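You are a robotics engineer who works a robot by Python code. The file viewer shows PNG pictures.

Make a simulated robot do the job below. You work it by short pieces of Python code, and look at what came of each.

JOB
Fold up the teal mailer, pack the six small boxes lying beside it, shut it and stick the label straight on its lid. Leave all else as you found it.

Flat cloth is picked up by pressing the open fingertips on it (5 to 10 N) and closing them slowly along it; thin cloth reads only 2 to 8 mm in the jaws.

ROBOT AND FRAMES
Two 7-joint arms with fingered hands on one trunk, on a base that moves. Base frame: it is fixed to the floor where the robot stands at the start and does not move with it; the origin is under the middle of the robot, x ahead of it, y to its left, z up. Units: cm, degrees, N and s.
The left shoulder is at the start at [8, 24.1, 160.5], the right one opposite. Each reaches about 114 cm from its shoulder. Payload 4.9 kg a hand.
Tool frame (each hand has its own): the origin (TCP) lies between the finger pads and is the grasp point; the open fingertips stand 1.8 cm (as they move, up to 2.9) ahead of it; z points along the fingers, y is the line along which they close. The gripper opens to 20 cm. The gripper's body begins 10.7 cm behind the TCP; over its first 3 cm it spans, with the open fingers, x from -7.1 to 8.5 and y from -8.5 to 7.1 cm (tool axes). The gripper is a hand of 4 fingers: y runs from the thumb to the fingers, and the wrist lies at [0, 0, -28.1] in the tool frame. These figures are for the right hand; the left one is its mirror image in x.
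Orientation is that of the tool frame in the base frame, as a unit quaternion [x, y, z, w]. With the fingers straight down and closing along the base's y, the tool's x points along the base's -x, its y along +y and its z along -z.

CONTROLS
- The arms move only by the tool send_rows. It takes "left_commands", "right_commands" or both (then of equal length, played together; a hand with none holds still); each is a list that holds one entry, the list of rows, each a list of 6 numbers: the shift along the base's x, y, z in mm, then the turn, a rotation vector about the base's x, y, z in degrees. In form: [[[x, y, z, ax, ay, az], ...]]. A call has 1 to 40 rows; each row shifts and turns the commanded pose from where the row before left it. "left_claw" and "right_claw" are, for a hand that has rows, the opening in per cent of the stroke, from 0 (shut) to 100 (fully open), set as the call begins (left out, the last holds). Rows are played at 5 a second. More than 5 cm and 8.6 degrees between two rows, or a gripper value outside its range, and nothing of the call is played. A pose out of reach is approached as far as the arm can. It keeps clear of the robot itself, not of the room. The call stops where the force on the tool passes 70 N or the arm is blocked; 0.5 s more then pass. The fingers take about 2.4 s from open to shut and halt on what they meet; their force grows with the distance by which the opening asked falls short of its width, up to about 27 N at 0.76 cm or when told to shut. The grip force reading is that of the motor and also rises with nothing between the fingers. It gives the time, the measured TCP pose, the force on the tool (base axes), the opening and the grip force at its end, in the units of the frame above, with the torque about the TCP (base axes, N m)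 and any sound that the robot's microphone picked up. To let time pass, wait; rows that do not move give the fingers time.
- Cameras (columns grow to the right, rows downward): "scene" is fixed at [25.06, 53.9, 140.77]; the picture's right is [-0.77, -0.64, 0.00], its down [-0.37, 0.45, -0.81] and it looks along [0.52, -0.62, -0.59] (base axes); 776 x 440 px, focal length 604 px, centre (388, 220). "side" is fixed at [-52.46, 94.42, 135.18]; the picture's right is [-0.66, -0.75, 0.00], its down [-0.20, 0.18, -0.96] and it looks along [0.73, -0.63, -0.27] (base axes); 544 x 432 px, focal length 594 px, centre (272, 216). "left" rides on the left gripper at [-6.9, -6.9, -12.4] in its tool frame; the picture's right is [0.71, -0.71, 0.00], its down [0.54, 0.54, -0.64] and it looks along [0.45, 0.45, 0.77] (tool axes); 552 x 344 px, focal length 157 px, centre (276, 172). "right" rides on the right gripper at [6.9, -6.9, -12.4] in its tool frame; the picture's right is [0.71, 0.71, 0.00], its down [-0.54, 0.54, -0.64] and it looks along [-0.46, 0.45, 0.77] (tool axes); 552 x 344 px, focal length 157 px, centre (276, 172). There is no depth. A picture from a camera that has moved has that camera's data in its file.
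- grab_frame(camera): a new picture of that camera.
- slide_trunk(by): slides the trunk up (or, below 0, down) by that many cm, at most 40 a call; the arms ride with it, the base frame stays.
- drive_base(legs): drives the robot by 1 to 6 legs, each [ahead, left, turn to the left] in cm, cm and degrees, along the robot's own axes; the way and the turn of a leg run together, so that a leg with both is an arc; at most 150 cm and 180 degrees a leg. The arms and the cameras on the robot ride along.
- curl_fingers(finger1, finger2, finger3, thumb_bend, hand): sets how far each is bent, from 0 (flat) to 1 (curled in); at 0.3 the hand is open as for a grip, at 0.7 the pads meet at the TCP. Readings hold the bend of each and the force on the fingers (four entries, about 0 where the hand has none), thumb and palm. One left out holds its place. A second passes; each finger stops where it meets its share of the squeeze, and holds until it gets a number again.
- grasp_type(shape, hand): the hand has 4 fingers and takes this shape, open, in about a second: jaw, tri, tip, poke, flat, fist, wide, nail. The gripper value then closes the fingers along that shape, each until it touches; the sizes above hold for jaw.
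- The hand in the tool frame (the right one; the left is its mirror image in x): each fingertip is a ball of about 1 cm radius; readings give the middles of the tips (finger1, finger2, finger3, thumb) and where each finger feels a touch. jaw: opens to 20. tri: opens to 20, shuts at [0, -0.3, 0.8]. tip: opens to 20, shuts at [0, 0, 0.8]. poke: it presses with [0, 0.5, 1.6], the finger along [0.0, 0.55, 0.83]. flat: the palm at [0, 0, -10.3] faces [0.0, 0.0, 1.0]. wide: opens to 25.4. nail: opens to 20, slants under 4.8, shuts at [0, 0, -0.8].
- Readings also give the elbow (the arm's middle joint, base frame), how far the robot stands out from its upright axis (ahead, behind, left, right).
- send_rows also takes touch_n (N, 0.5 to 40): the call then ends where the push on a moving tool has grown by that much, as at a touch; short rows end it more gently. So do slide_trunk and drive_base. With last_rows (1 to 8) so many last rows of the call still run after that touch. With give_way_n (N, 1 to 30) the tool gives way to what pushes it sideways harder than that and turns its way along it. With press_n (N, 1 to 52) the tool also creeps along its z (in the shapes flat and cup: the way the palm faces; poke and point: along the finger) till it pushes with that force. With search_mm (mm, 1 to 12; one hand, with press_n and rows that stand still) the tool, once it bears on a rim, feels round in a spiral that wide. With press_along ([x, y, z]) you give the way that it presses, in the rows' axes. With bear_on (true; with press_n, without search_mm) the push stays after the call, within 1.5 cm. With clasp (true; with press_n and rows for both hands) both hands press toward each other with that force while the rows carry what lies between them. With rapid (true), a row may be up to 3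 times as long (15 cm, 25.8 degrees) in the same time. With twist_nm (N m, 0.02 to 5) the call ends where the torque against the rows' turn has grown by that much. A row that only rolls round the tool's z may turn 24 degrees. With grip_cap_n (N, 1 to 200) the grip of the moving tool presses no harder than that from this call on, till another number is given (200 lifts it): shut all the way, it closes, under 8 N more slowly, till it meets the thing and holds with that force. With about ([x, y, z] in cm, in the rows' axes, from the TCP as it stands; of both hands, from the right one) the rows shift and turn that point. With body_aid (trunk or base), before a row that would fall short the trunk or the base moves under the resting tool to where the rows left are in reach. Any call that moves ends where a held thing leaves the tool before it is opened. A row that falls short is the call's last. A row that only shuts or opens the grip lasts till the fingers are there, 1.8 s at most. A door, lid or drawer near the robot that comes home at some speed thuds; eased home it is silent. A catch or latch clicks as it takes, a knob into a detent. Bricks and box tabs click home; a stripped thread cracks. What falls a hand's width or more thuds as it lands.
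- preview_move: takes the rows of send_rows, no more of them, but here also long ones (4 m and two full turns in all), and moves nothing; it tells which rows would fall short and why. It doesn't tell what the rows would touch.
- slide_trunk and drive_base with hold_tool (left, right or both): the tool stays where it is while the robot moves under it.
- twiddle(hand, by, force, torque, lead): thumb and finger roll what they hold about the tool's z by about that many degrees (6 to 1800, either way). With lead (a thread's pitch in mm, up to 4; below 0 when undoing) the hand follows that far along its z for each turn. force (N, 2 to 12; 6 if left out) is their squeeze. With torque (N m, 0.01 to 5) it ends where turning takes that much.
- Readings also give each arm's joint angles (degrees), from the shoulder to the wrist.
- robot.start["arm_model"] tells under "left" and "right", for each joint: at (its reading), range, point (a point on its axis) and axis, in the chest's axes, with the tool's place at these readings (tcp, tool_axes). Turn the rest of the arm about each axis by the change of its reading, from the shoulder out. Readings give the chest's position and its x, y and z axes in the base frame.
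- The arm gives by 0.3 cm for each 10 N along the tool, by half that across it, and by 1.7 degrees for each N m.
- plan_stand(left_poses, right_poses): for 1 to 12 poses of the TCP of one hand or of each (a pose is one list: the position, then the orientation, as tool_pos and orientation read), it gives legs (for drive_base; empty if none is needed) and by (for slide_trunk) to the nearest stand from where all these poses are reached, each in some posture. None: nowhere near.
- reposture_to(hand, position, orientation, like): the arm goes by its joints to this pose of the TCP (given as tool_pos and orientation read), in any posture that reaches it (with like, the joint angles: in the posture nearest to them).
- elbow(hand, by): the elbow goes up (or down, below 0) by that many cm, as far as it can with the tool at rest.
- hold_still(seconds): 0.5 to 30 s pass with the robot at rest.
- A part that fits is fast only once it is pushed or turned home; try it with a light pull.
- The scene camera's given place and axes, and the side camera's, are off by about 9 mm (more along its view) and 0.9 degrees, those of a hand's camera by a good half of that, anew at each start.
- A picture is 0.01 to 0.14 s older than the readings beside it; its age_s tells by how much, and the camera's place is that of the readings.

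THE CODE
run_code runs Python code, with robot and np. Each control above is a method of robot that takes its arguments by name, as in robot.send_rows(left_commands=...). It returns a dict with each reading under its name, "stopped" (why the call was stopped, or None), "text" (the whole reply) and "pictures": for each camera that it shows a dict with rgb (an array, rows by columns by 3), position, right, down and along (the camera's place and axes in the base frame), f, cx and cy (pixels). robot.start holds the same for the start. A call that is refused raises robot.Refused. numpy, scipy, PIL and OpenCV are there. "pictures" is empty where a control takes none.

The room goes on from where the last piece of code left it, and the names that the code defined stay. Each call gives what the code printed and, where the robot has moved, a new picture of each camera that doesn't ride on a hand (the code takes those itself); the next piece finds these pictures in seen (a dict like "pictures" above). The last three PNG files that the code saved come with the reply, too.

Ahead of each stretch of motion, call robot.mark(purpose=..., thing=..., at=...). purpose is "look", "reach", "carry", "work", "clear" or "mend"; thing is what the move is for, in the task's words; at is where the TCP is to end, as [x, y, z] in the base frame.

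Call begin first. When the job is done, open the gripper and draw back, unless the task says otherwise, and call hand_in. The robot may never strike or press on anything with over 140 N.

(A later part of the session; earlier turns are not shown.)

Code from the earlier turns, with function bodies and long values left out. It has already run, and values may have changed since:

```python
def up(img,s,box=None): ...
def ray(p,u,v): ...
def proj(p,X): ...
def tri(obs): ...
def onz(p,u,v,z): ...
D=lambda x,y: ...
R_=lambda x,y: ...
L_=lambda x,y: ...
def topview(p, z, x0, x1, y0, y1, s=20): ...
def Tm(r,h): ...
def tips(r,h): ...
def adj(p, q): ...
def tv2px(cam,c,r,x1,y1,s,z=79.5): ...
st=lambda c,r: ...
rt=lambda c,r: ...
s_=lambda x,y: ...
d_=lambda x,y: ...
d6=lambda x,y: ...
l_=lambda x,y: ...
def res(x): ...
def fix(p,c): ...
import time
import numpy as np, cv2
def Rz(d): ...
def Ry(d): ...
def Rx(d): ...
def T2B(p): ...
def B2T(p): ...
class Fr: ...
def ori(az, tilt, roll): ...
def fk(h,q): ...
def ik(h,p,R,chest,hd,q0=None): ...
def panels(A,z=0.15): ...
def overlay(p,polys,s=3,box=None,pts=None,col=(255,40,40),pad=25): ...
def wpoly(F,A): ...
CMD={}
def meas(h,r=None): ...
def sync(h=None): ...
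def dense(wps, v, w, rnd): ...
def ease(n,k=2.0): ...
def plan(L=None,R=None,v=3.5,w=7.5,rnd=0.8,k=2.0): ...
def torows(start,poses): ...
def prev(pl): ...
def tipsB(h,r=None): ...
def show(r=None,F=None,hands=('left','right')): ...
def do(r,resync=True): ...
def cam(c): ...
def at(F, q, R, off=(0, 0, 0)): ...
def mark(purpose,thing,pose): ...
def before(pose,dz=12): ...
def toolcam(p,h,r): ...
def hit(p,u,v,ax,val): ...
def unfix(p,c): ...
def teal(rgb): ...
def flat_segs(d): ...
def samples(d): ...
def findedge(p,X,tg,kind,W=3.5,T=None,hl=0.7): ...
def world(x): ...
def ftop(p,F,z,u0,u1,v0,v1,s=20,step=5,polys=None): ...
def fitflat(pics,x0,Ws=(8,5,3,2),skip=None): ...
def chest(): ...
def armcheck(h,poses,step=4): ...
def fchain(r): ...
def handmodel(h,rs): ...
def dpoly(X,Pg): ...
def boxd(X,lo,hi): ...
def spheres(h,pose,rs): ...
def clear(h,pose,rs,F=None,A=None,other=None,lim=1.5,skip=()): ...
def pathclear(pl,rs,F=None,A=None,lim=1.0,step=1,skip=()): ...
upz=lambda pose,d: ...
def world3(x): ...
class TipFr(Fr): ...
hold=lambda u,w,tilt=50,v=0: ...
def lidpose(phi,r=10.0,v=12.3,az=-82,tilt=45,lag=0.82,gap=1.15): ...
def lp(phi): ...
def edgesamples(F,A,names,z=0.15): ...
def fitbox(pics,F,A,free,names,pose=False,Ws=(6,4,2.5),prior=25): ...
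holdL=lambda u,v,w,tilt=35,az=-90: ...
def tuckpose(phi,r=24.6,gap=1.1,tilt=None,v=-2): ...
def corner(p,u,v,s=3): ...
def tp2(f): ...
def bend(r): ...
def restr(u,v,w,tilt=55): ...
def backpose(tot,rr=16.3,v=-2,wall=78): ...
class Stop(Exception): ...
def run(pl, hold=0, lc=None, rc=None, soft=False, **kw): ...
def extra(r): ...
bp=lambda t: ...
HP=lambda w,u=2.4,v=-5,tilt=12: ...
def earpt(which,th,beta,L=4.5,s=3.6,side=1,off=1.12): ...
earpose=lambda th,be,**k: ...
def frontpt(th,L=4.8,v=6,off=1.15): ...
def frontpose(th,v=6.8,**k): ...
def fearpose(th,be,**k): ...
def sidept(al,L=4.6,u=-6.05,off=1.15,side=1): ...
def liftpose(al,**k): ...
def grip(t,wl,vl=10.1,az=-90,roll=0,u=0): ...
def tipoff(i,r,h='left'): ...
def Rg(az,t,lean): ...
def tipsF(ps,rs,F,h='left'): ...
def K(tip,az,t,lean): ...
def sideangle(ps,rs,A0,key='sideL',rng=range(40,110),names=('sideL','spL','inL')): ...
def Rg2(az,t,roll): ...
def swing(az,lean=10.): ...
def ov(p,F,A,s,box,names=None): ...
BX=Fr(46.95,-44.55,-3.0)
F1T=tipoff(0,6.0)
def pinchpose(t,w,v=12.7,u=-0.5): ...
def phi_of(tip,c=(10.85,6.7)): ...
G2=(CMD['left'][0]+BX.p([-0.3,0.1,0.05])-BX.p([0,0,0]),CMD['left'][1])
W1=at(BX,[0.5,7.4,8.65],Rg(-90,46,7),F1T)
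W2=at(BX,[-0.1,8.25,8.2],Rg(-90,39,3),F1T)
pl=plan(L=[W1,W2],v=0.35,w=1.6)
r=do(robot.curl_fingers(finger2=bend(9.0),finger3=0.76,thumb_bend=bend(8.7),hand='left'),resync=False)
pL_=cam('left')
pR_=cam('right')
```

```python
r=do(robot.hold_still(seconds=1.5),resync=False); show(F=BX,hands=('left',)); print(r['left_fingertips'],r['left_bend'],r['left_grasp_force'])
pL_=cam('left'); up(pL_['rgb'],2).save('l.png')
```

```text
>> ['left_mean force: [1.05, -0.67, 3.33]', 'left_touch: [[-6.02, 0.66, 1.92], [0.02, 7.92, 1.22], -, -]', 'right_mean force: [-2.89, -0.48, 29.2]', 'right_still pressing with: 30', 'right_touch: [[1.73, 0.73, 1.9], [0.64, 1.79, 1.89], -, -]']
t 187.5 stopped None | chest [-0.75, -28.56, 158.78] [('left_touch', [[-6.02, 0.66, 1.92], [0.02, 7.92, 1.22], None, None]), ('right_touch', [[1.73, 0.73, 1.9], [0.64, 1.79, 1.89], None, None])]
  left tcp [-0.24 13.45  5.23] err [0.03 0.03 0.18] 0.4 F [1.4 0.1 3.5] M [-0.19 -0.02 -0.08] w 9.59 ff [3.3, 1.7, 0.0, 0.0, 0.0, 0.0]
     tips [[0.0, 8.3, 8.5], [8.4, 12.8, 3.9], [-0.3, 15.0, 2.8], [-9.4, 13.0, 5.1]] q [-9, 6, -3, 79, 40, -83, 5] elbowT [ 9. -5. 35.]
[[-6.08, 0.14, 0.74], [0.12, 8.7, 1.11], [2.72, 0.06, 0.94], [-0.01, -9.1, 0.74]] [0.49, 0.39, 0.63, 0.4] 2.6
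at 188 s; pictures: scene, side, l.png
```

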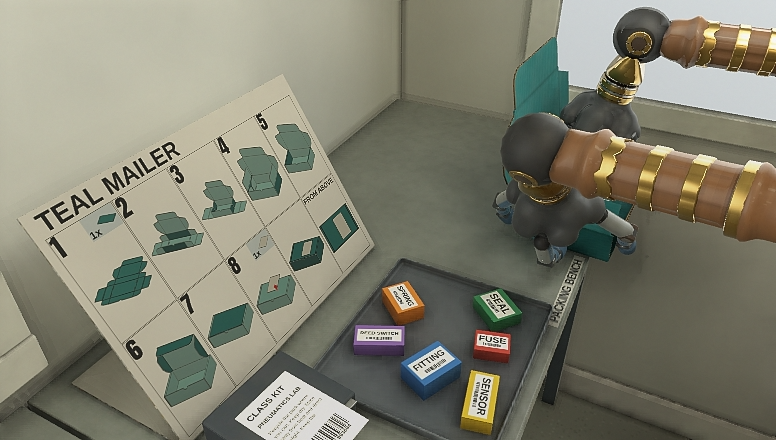

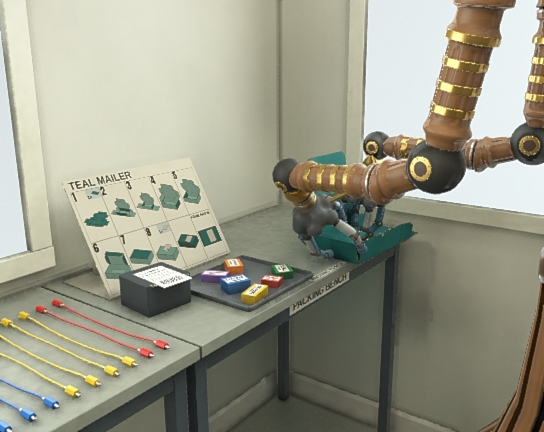

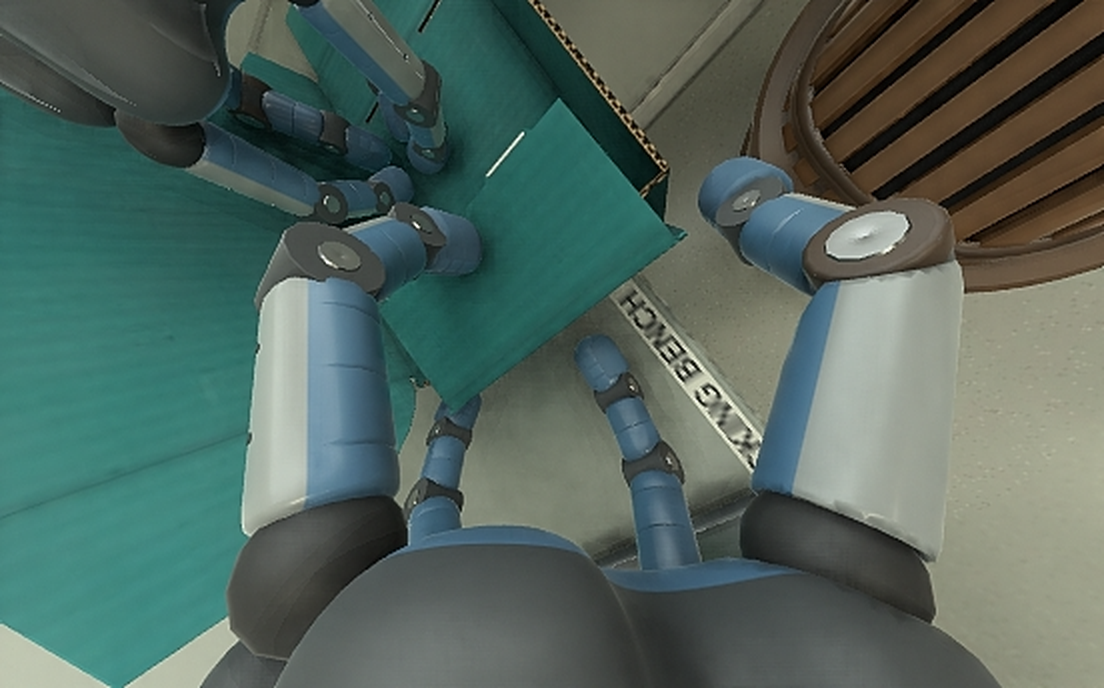

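```python
r=do(robot.curl_fingers(finger3=0.76,hand='left'),resync=False); show(F=BX,hands=('left',)); print(r['left_fingertips'],r['left_bend'],r['left_grasp_force'])
print(r['text'][-900:])
pL_=cam('left'); up(pL_['rgb'],2).save('l.png')
```

```text
>> ['left_mean force: [1.71, -0.03, 2.68]', 'left_touch: [[-6.05, 0.36, 1.99], [-0.09, 7.89, 1.22], -, -]', 'right_mean force: [-2.82, -0.89, 29.29]', 'right_still pressing with: 30', 'right_touch: [[1.68, 0.65, 1.92], [0.59, 1.9, 1.9], -, -]']
t 188.4 stopped None | chest [-0.74, -28.55, 158.78] [('left_touch', [[-6.05, 0.36, 1.99], [-0.09, 7.89, 1.22], None, None]), ('right_touch', [[1.68, 0.65, 1.92], [0.59, 1.9, 1.9], None, None])]
  left tcp [-0.25 13.47  5.2 ] err [0.01 0.05 0.15] 0.4 F [ 1.6 -0.6  3.1] M [-0.12 -0.05 -0.01] w 9.23 ff [2.8, 1.7, 0.0, 0.1, 0.0, 0.1]
     tips [[-0.2, 8.2, 8.4], [8.5, 12.6, 3.9], [-0.4, 14.5, 3.3], [-9.4, 13.0, 5.1]] q [-9, 6, -3, 79, 40, -83, 6] elbowT [ 9. -5. 35.]
[[-6.12, -0.17, 0.82], [-0.12, 8.82, 1.24], [1.96, -0.01, 0.81], [-0.01, -9.1, 0.74]] [0.5, 0.38, 0.66, 0.4] 2.4
tool_pos: [59.55, -38.45, 82.34]
right_orientation: [-0.465, 0.879, -0.029, 0.1]
right_wrist_force: [-2.6, -1.0, 30.1]
right_mean force: [-2.82, -0.89, 29.29]
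right_still pressing with: 30
right_wrist_torque: [-0.06, 0.44, 0.04]
right_grip_width: 2.02
right_grasp_force: 0.0
right_shape: jaw
right_bend: [0.66, 0.66, 0.66, 0.66]
right_finger forces: [13.8, 16.1, 0.0, 0.1, 0.0, 0.0]
right_fingertips: [[1.95, 0.02, 0.85], [0.06, 2.08, 0.74], [-2.01, 0.02, 0.72], [-0.01, -1.97, 0.75]]
right_touch: [[1.68, 0.65, 1.92], [0.59, 1.9, 1.9], -, -]
right_joint angles: [-0.3, -2.9, -2.0, 93.2, -0.8, -78.4, -131.1]
right_elbow: [13.96, -49.74, 113.65]
trunk travel left (down, up): [-60.5, 23.5]
robot x, y, heading: [-0.85, -28.73, 12.3]
stands out: [65.2, 30.0, 33.1, 35.1]
chest position: [-0.74, -28.55, 158.78]
chest axes: [[0.9774, 0.2115, -0.0007], [-0.2115, 0.9774, -0.0003], [0.0006, 0.0005, 1.0]]
at 188 s; pictures: scene, side, l.png
```

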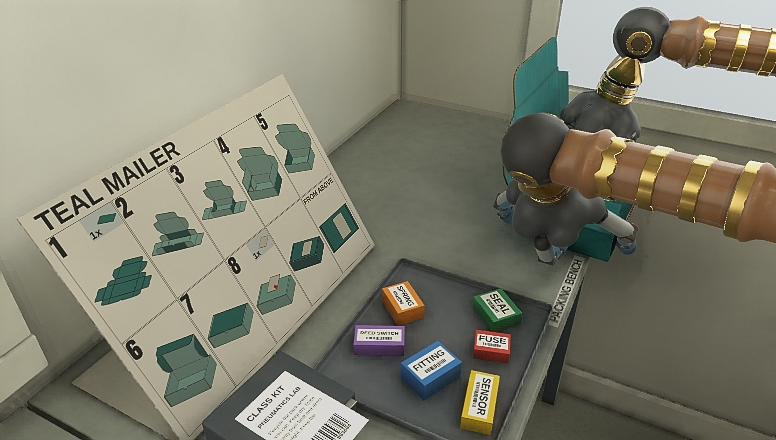

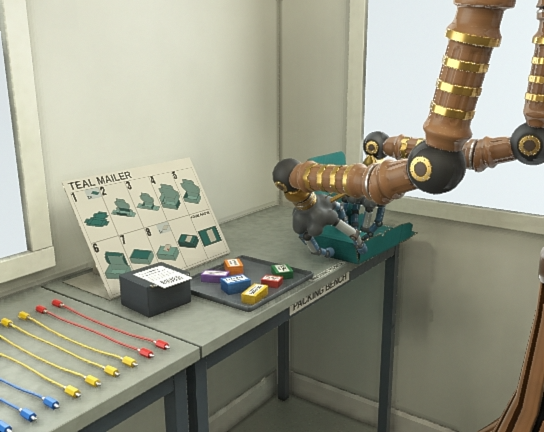

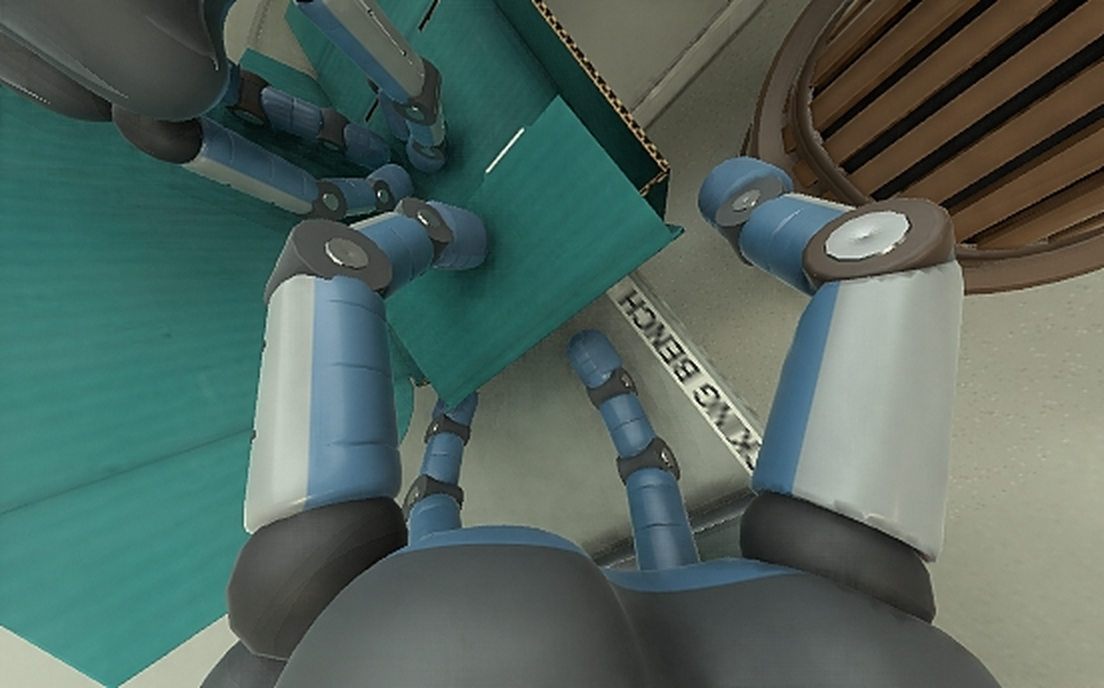

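```python
W3=at(BX,[-0.3,8.3,8.15],Rg(-90,38,2),F1T)
r=run(plan(L=[W3],v=0.3,w=1.5),grip_cap_n=200); print(r['left_fingertips'],r['left_bend'])
r=do(robot.curl_fingers(finger3=0.76,hand='left'),resync=False); show(F=BX,hands=('left',)); print(r['left_fingertips'],r['left_bend'],r['left_grasp_force'])
pL_=cam('left'); up(pL_['rgb'],2).save('l.png')
```

```text
>> ['left_touch: [[-6.05, 0.56, 2.01], [-0.53, 7.92, 1.53], [-1.11, -0.02, 0.22], -]', 'right_still pressing with: 30', 'right_touch: [[1.66, 0.62, 1.81], [0.57, 1.64, 1.92], -, -]']
[[-5.95, 0.06, 0.84], [-0.05, 8.68, 1.2], [-0.28, 0.01, -0.21], [-0.03, -8.88, 0.79]] [0.5, 0.39, 0.76, 0.41]
  >> ['left_mean force: [0.17, 0.37, 1.93]', 'left_touch: [[-6.03, -0.27, 2.04], -, -, -]', 'right_mean force: [-3.14, -0.47, 28.77]', 'right_still pressing with: 30', 'right_touch: [[1.75, 0.6, 1.88], [0.57, 1.72, 1.86], -, -]']
t 191.1 stopped None | chest [-0.84, -28.59, 158.82] [('left_touch', [[-6.03, -0.27, 2.04], None, None, None]), ('right_touch', [[1.75, 0.6, 1.88], [0.57, 1.72, 1.86], None, None])]
  left tcp [-0.33 13.54  5.26] err [0.08 0.02 0.17] 0.3 F [0.8 0.3 2.3] M [-0.12  0.02  0.04] w 8.66 ff [2.6, 0.1, 0.0, 0.0, 0.0, 0.0]
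     tips [[-0.9, 8.3, 8.2], [8.3, 12.7, 4.1], [-0.3, 13.2, 5.8], [-9.2, 13.0, 5.0]] q [-9, 5, -4, 81, 39, -82, 6] elbowT [ 9. -5. 35.]
[[-5.96, -0.66, 0.94], [-0.15, 8.62, 1.27], [-0.65, 0.06, -0.19], [-0.03, -8.88, 0.79]] [0.5, 0.39, 0.77, 0.41] 1.0
at 191 s; pictures: scene, side, l.png
```

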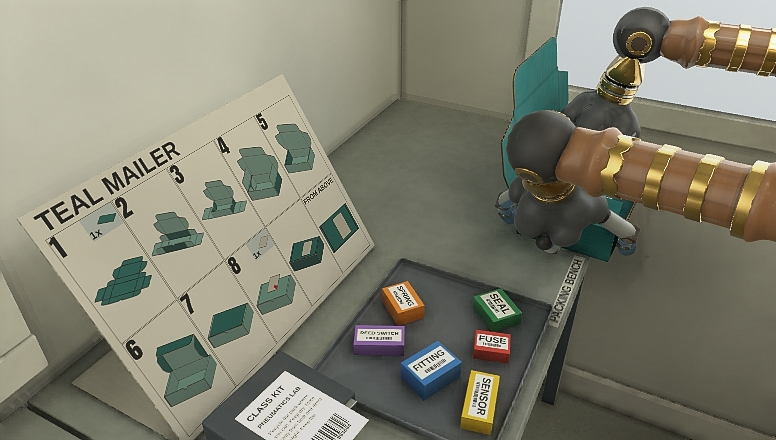

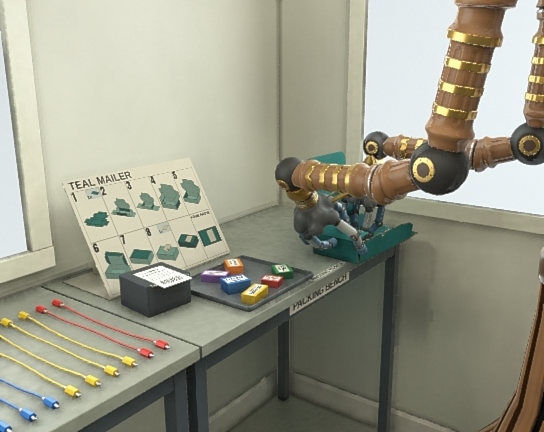

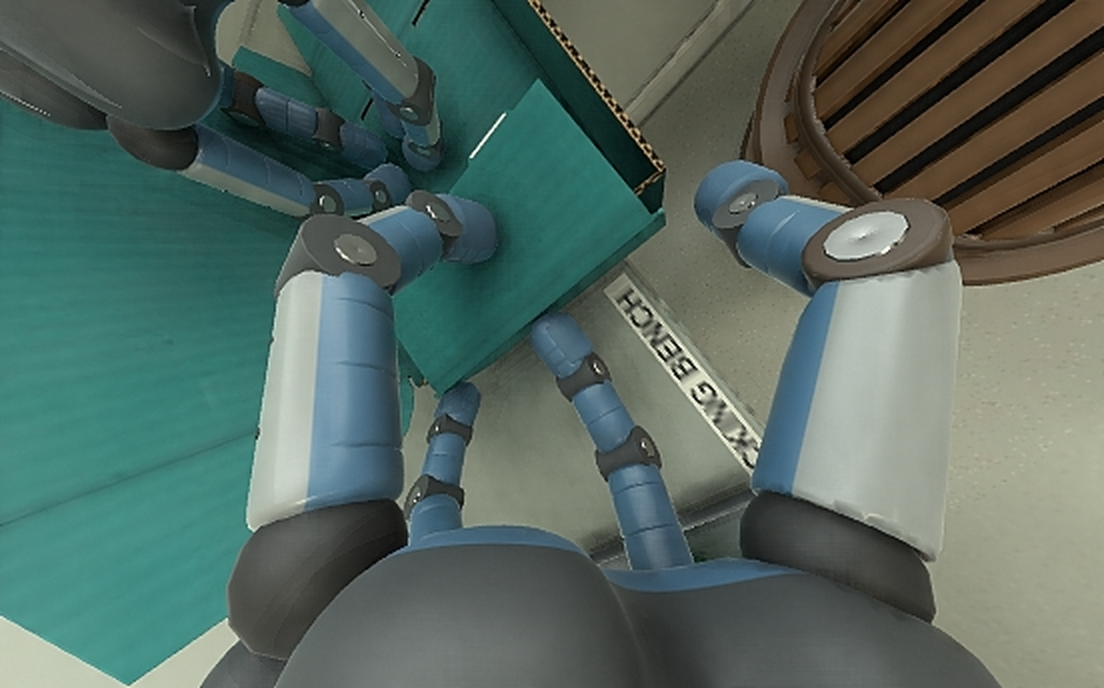

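```python
mark('work','teal mailer: roll the left inner wall down',pinchpose(8,3.2,v=13.0))
r=do(robot.curl_fingers(finger2=bend(3.0),thumb_bend=bend(3.0),hand='left'),resync=False); show(F=BX,hands=('left',)); print(r['left_fingertips'],r['left_bend'],r['left_grasp_force'])
time.sleep(2.0)
pL_=cam('left'); up(pL_['rgb'],2).save('l.png'); pR_=cam('right'); up(pR_['rgb'],4,(180,140,420,320)).save('r.png')
```

```text
>> ['left_mean force: [-1.46, 0.47, 3.02]', 'left_touch: [[-5.99, -0.23, 2.16], [-0.48, 8.48, 2.23], -, [-0.58, -6.65, 2.44]]', 'right_mean force: [-2.82, -1.35, 28.87]', 'right_still pressing with: 30', 'right_touch: [[1.67, 0.69, 1.87], [0.62, 1.86, 1.86], -, -]']
t 192.4 stopped None | chest [-0.93, -28.62, 158.82] [('left_touch', [[-5.99, -0.23, 2.16], [-0.48, 8.48, 2.23], None, [-0.58, -6.65, 2.44]]), ('right_touch', [[1.67, 0.69, 1.87], [0.62, 1.86, 1.86], None, None])]
  left tcp [-0.66 13.54  5.19] err [-0.25  0.02  0.1 ] 0.7 F [-4.1  1.8  5.3] M [-0.21  0.19 -0.08] w 6.67 ff [2.8, 5.5, 0.0, 0.1, 11.5, 0.0]
     tips [[-1.2, 8.2, 8.1], [7.3, 12.6, 3.8], [-0.6, 13.2, 5.7], [-6.9, 12.7, 4.4]] q [-9, 5, -4, 80, 39, -83, 6] elbowT [ 9. -5. 35.]
[[-5.97, -0.67, 1.04], [-0.07, 7.97, 1.32], [-0.65, 0.06, -0.19], [-0.04, -6.19, 1.43]] [0.5, 0.41, 0.77, 0.55] 9.9
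at 192 s; pictures: scene, side, l.png, r.png
```

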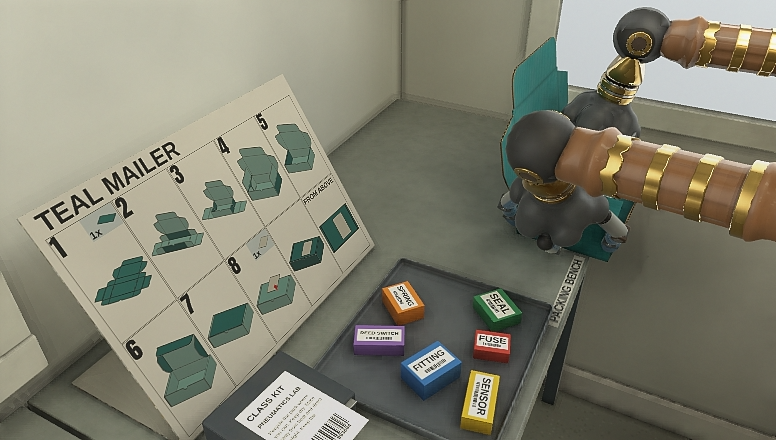

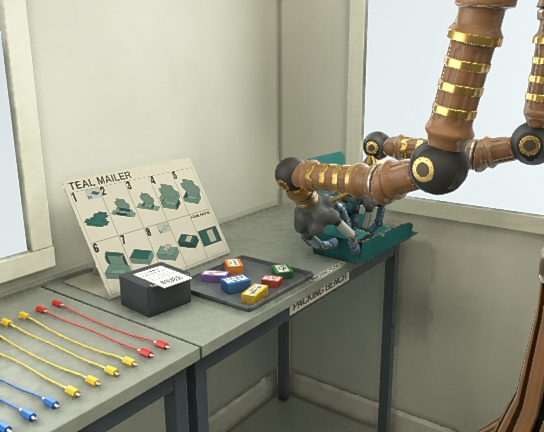

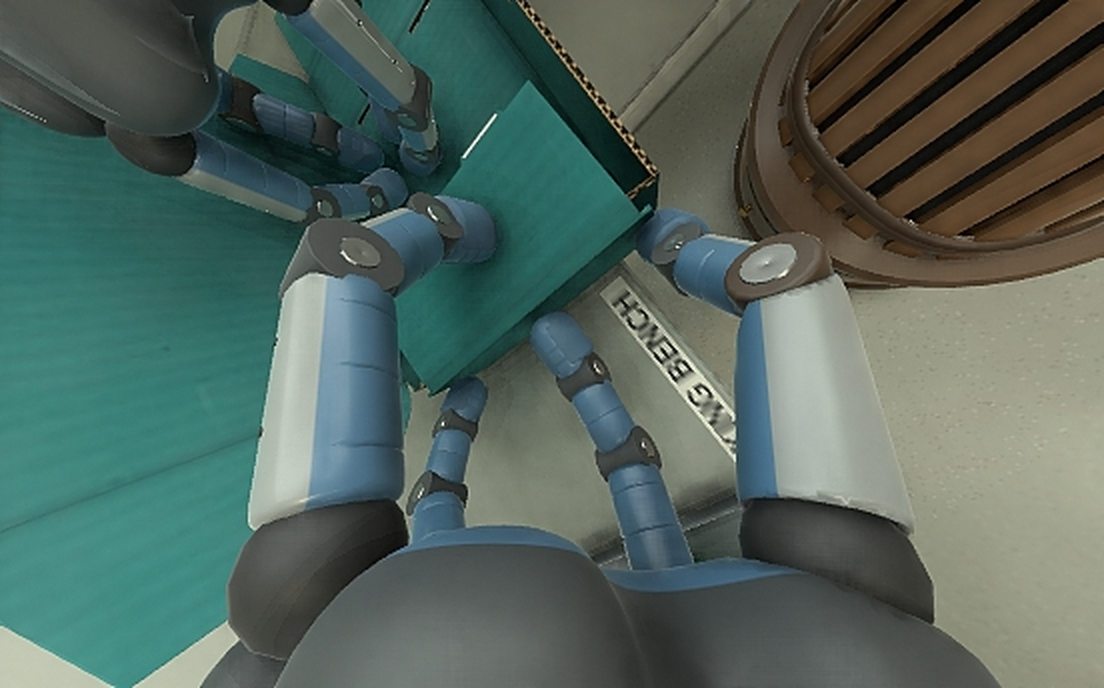

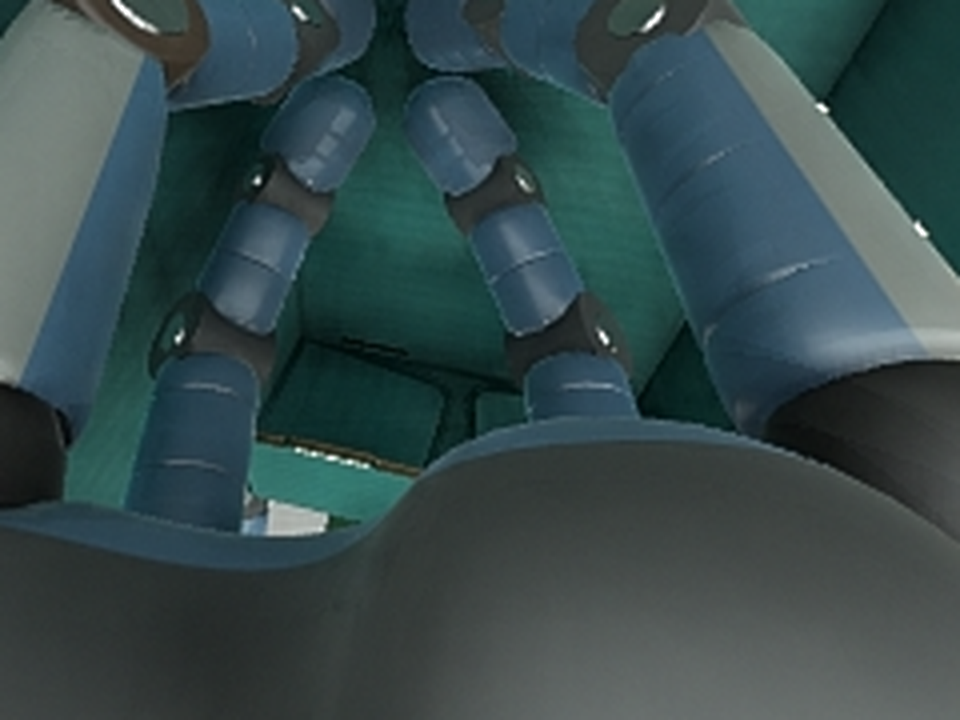

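```python
F3C=np.array([-0.65,0.06,-0.19])
pp=lambda t,w,v=12.68,u=-0.5: at(BX,[u,v,w],ori(-90,t,0),F3C)
for t,w in ((30,5.4),(21,5.0)):
    ps=pp(t,w); print(t,clear('left',ps,[6,8,1,6.2],BX,dict(back=84,lid=-3,front=84,sideL=90,spL=90,inL=20,earbL=90,earfL=90),other=(CMD['right'],[2]*4),lim=1.0))
pl=plan(L=[pp(30,5.4,12.85),pp(21,5.0)],v=0.6,w=2.5); print(len(pl['left']))
r=run(pl,hold=2); show(F=BX); print(r['left_fingertips'],r['left_bend'],r['left_grasp_force'])
pL_=cam('left'); up(pL_['rgb'],2).save('l.png'); pR_=cam('right'); up(pR_['rgb'],4,(180,140,420,320)).save('r.png')
```

```text
30 {'back': (0.5, 'f2tip'), 'earbL': (0.5, 'f2tip'), 'wingL': (0.3, 'f2mid'), 'front': (0.8, 'thtip'), 'earfL': (0.5, 'thtip'), 'sideL': (0.2, 'thtip'), 'inL': (0.5, 'f1tip')}
21 {'back': (0.7, 'f2tip'), 'earbL': (0.7, 'f2tip'), 'wingL': (-0.3, 'f2mid'), 'front': (0.9, 'thtip'), 'earfL': (0.7, 'thtip'), 'sideL': (0.4, 'thtip'), 'inL': (-0.5, 'f1tip')}
9
  >> ['left_touch: [[-5.41, -0.07, 1.7], -, -, -]', 'right_still pressing with: 30', 'right_touch: [[1.71, 0.56, 1.97], [0.62, 1.74, 1.93], -, -]', 'stopped in row 9 (left hand): the held thing left the tool; the commanded pose is now the measured one']
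  >> ['left_mean force: [0.45, -1.25, 2.28]', 'left_touch: [[-5.55, -0.25, 1.53], -, -, -]', 'right_mean force: [-3.27, 0.28, 29.6]', 'right_still pressing with: 30', 'right_touch: [[1.76, 0.59, 1.89], [0.61, 1.68, 1.93], -, -]']
t 196.7 stopped None | chest [-0.67, -28.57, 158.85] [('left_touch', [[-5.55, -0.25, 1.53], None, None, None]), ('right_touch', [[1.76, 0.59, 1.89], [0.61, 1.68, 1.93], None, None])]
  left tcp [-0.48 13.26  4.7 ] err [0.08 0.04 0.11] 0.1 F [ 1.4 -1.9  3.3] M [-0.16 -0.    0.08] w 6.14 ff [3.2, 0.0, 0.1, 0.1, 0.1, 0.1]
     tips [[-0.7, 7.2, 6.1], [6.3, 12.9, 3.4], [-0.4, 12.7, 5.1], [-5.2, 12.8, 3.6]] q [-14, 6, -8, 85, 21, -84, 18] elbowT [ 9. -6. 35.]
  right tcp [ 3.59 -5.22  2.35] err [ 0.05 -0.04 -0.23] 0.2 F [-3.   0.1 30. ] M [-0.06  0.41  0.  ] w 2.03 ff [18.4, 11.2, 0.1, 0.1, 0.0, 0.0]
     tips [[2.5, -6.6, 1.2], [2.4, -3.9, 1.3], [5.1, -3.7, 1.9], [5.2, -6.6, 1.9]] q [0, -3, -2, 93, -1, -78, -131] elbowT [  3. -52.  34.]
[[-6.2, -0.22, 0.86], [0.08, 6.78, 1.34], [-0.65, 0.06, -0.19], [-0.01, -4.7, 1.17]] [0.49, 0.46, 0.77, 0.58] 1.4
at 197 s; pictures: scene, side, l.png, r.png
```

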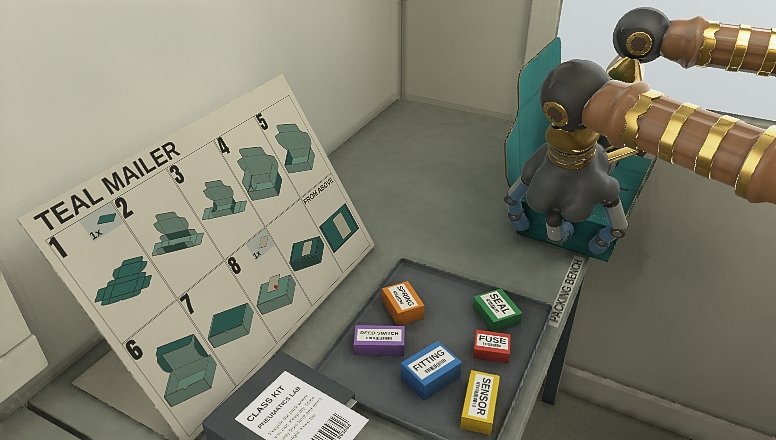

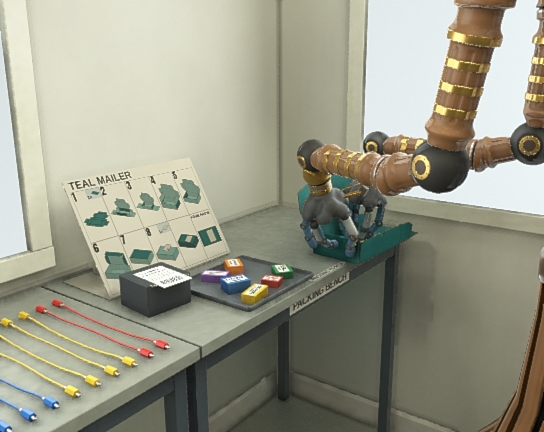

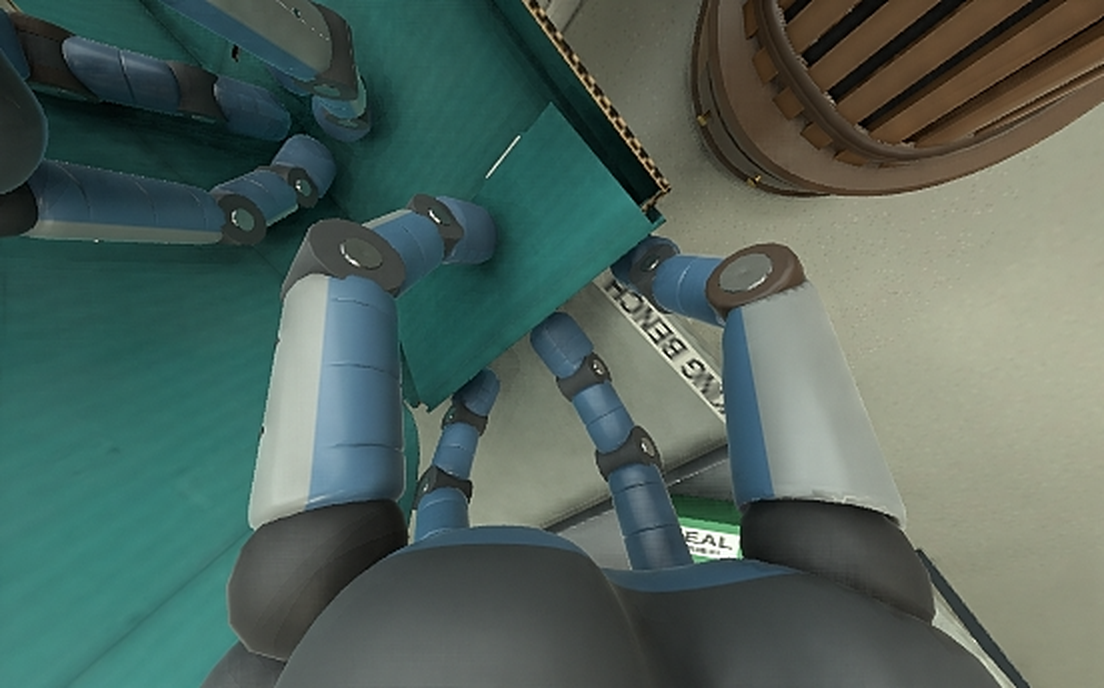

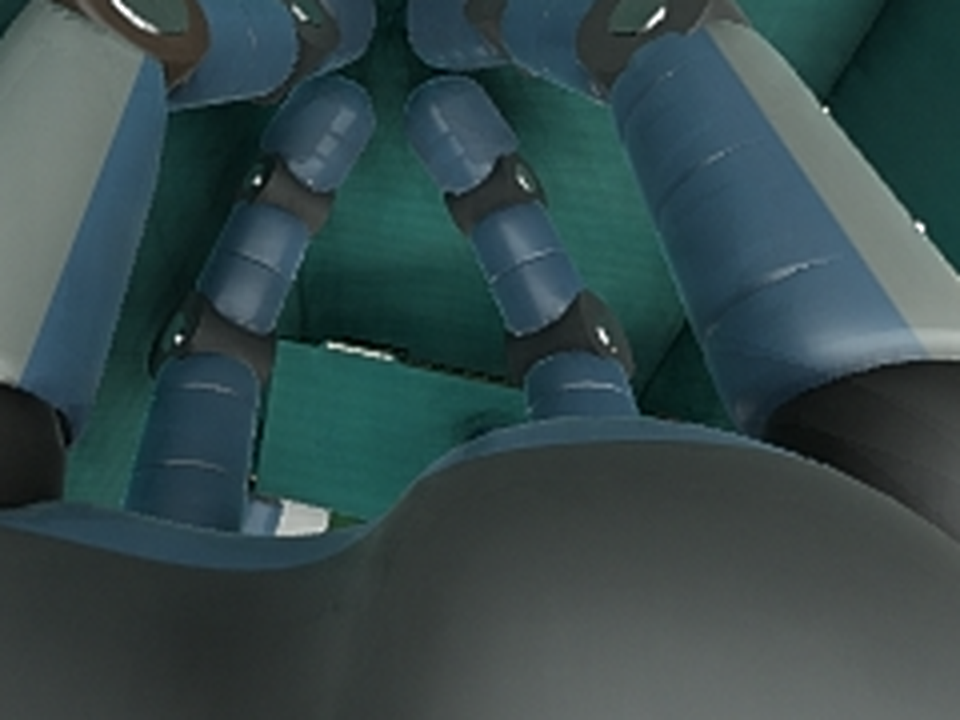

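```python
sync('left')
r=do(robot.curl_fingers(finger2=bend(2.8),thumb_bend=bend(2.8),hand='left'),resync=False); print(r['left_fingertips'])
pl=plan(L=[pp(13,4.6,12.62),pp(6,4.2,12.58)],v=0.6,w=2.5); print(len(pl['left']))
print(clear('left',pl['left'][-1],[6,2.8,1,2.8],BX,dict(back=85,lid=-3,front=84,sideL=90,spL=90,inL=50,earbL=90,earfL=90),other=(CMD['right'],[2]*4),lim=1.0))
r=run(pl,hold=1); show(F=BX); print(r['left_fingertips'],r['left_bend'],r['left_grasp_force'])
pL_=cam('left'); up(pL_['rgb'],2).save('l.png'); pR_=cam('right'); up(pR_['rgb'],4,(180,140,420,320)).save('r.png')
```

```text
>> ['left_mean force: [0.63, -1.73, 2.39]', 'left_touch: [[-5.3, -0.63, 1.35], -, -, -]', 'right_mean force: [-2.71, 0.27, 29.1]', 'right_still pressing with: 30', 'right_touch: [[1.75, 0.64, 1.97], [0.61, 1.83, 1.83], -, -]']
[[-5.9, -0.61, 1.02], [0.0, 3.14, 0.82], [-0.65, 0.06, -0.19], [-0.06, -3.0, 0.79]]
8
{'earbL': (0.9, 'f2tip'), 'earfL': (0.9, 'thtip'), 'sideL': (0.5, 'thtip'), 'spL': (0.8, 'thmid'), 'inL': (-0.2, 'f1tip')}
  >> ['left_touch: [[-5.43, -0.73, 1.4], -, -, -]', 'right_still pressing with: 30', 'right_touch: [[1.73, 0.62, 1.89], [0.53, 1.83, 1.93], -, [-0.86, -6.9, -4.27]]']
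t 200.7 stopped None | chest [-0.66, -28.6, 158.84] [('left_touch', [[-5.43, -0.73, 1.4], None, None, None]), ('right_touch', [[1.73, 0.62, 1.89], [0.53, 1.83, 1.93], None, [-0.86, -6.9, -4.27]])]
  left tcp [-0.63 13.11  3.7 ] err [-0.07 -0.1  -0.24] 0.3 F [ 1.2 -2.5  1.8] M [-0.12  0.01  0.08] w 5.06 ff [2.6, 0.0, 0.0, 0.0, 0.0, 0.0]
     tips [[-1.4, 6.9, 3.4], [2.4, 13.1, 2.9], [-0.6, 12.5, 4.0], [-3.6, 13.0, 2.9]] q [-18, 9, -13, 82, 7, -88, 27] elbowT [11. -8. 35.]
  right tcp [ 3.59 -5.22  2.35] err [ 0.05 -0.04 -0.23] 0.2 F [-4.2  0.8 28.8] M [-0.02  0.4  -0.03] w 2.06 ff [17.9, 11.6, 0.0, 0.1, 0.3, 0.0]
     tips [[2.4, -6.6, 1.2], [2.4, -3.9, 1.3], [5.1, -3.7, 1.9], [5.2, -6.6, 1.9]] q [0, -3, -2, 93, -1, -78, -131] elbowT [  3. -52.  34.]
[[-6.11, -0.75, 0.89], [0.03, 3.08, 0.81], [-0.65, 0.06, -0.19], [-0.06, -3.0, 0.79]] [0.49, 0.62, 0.77, 0.62] 1.0
at 201 s; pictures: scene, side, l.png, r.png
```

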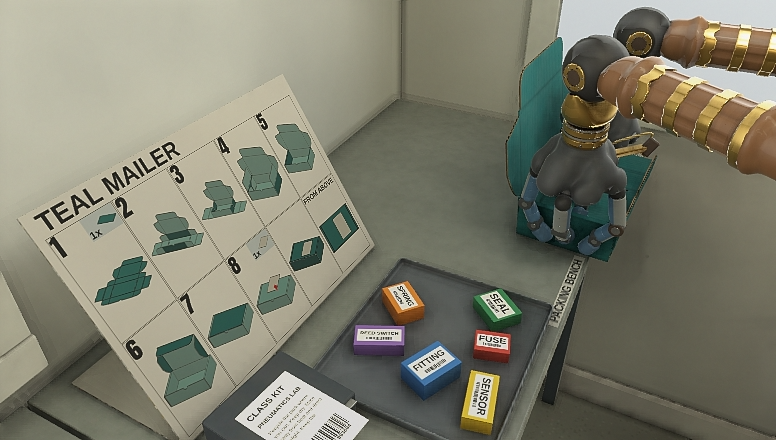

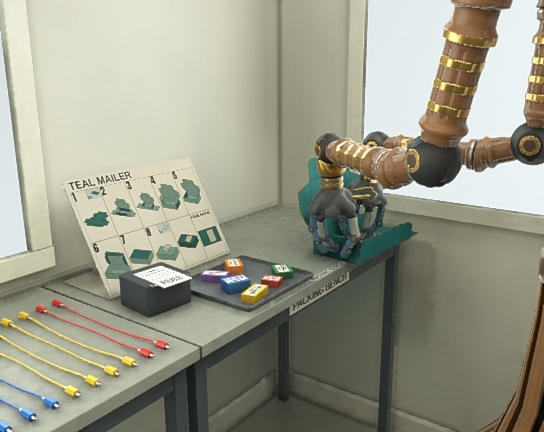

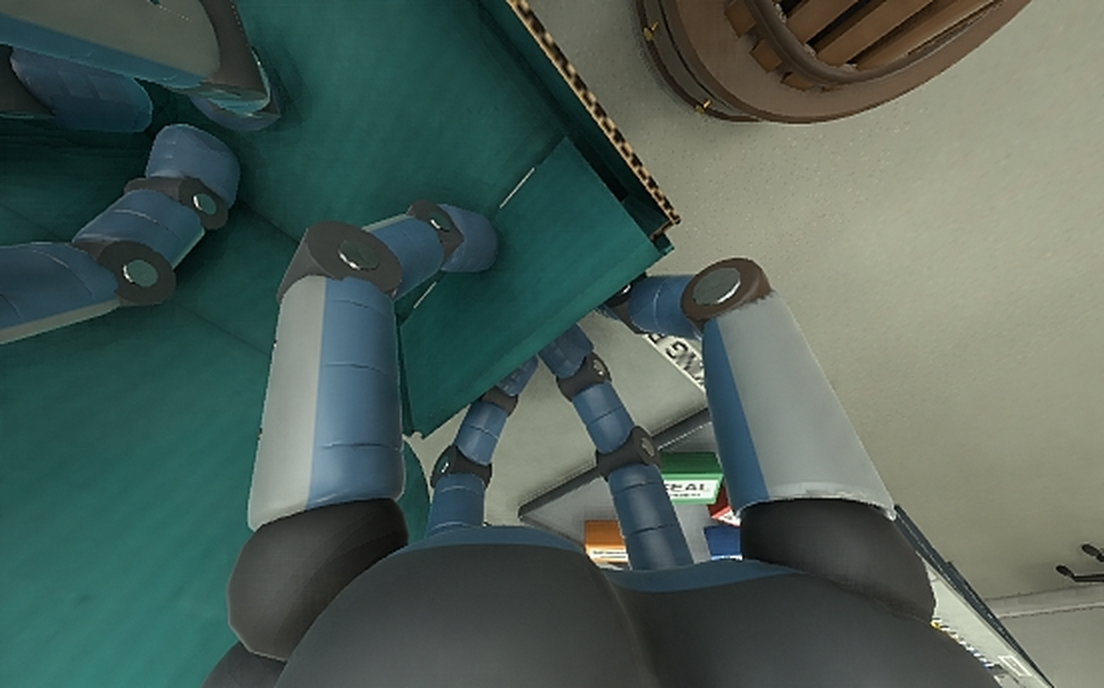

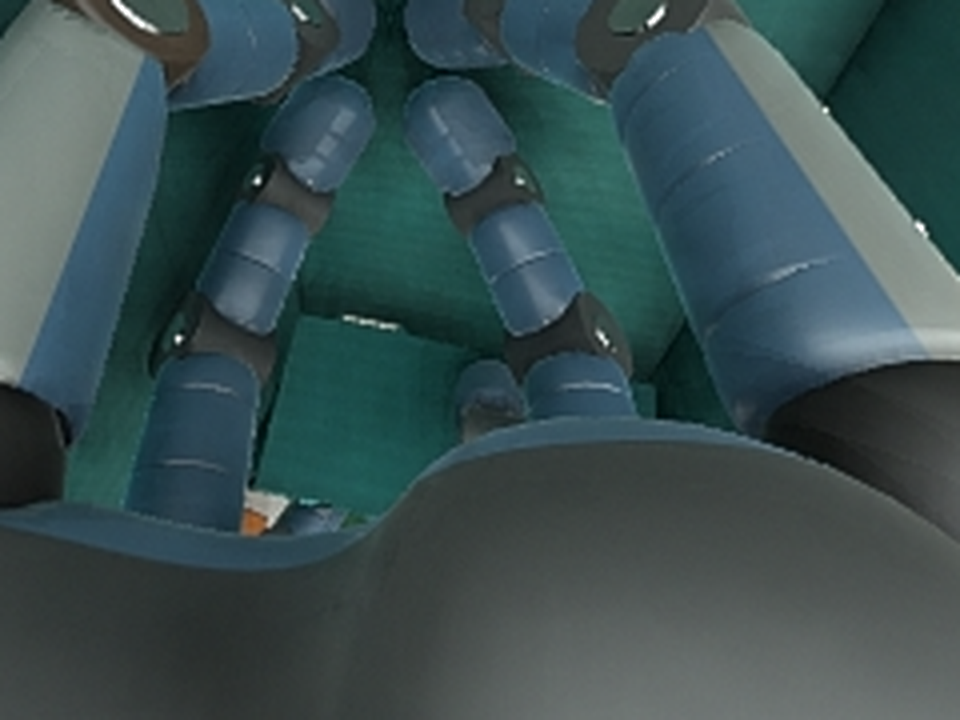

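```python
mark('work','teal mailer: press the left inner wall out against the ears',CMD['left'])
r=do(robot.curl_fingers(finger1=bend(2.2),hand='left'),resync=False); show(F=BX,hands=('left',)); print(r['left_fingertips'],r['left_bend'],r['left_grasp_force'],{k:v for k,v in r.items() if 'sound' in k or 'hear' in k})
r=do(robot.hold_still(seconds=1.2),resync=False); show(F=BX); print(r['left_fingertips'],r['left_bend'],r['left_grasp_force'],{k:v for k,v in r.items() if 'sound' in k or 'hear' in k})
pL_=cam('left'); up(pL_['rgb'],2).save('l.png'); pR_=cam('right'); up(pR_['rgb'],7,(220,190,350,290)).save('r.png')
```

```text
>> ['left_mean force: [0.66, -2.13, 1.91]', 'left_touch: [[-4.52, 0.49, 1.32], -, -, -]', 'right_mean force: [-3.55, 0.69, 29.75]', 'right_still pressing with: 30', 'right_touch: [[1.81, 0.62, 1.86], [0.56, 1.74, 1.94], -, -]']
t 202.2 stopped None | chest [-0.66, -28.6, 158.84] [('left_touch', [[-4.52, 0.49, 1.32], None, None, None]), ('right_touch', [[1.81, 0.62, 1.86], [0.56, 1.74, 1.94], None, None])]
  left tcp [-0.64 13.11  3.71] err [-0.08 -0.1  -0.23] 0.3 F [ 1.7 -2.   1.3] M [-0.11 -0.01  0.02] w 4.77 ff [2.8, 0.1, 0.0, 0.0, 0.0, 0.0]
     tips [[-0.2, 7.7, 3.3], [2.4, 13.1, 2.9], [-0.6, 12.5, 4.0], [-3.6, 13.0, 2.9]] q [-18, 9, -13, 82, 7, -88, 27] elbowT [11. -8. 35.]
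[[-5.34, 0.4, 0.93], [0.03, 3.08, 0.81], [-0.65, 0.06, -0.19], [-0.06, -3.0, 0.79]] [0.53, 0.62, 0.77, 0.62] 1.2 {}
  >> ['left_mean force: [1.39, -1.98, 2.08]', 'left_touch: [[-4.51, 0.43, 1.35], -, -, -]', 'right_mean force: [-3.04, 1.02, 29.99]', 'right_still pressing with: 30', 'right_touch: [[1.76, 0.57, 1.83], [0.65, 1.77, 1.89], -, -]']
t 203.4 stopped None | chest [-0.66, -28.59, 158.84] [('left_touch', [[-4.51, 0.43, 1.35], None, None, None]), ('right_touch', [[1.76, 0.57, 1.83], [0.65, 1.77, 1.89], None, None])]
  left tcp [-0.65 13.11  3.71] err [-0.09 -0.1  -0.23] 0.3 F [ 1.9 -1.5  2.7] M [-0.13 -0.01  0.08] w 4.74 ff [2.7, 0.0, 0.0, 0.0, 0.0, 0.1]
     tips [[-0.3, 7.7, 3.3], [2.4, 13.1, 2.9], [-0.6, 12.5, 4.0], [-3.7, 13.0, 2.9]] q [-18, 9, -13, 82, 7, -88, 27] elbowT [11. -8. 35.]
  right tcp [ 3.61 -5.13  2.55] err [ 0.07  0.05 -0.03] 0.2 F [-2.8  0.9 30.2] M [ 0.02  0.44 -0.06] w 1.83 ff [17.0, 12.8, 0.1, 0.0, 0.1, 0.0]
     tips [[2.4, -6.6, 1.5], [2.4, -3.8, 1.5], [5.1, -3.7, 2.1], [5.3, -6.5, 2.0]] q [0, -3, -2, 93, -1, -78, -131] elbowT [  3. -52.  34.]
[[-5.34, 0.4, 0.93], [0.03, 3.08, 0.81], [-0.65, 0.06, -0.19], [-0.06, -3.0, 0.79]] [0.53, 0.62, 0.77, 0.62] 1.4 {}
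at 203 s; pictures: scene, side, l.png, r.png
```

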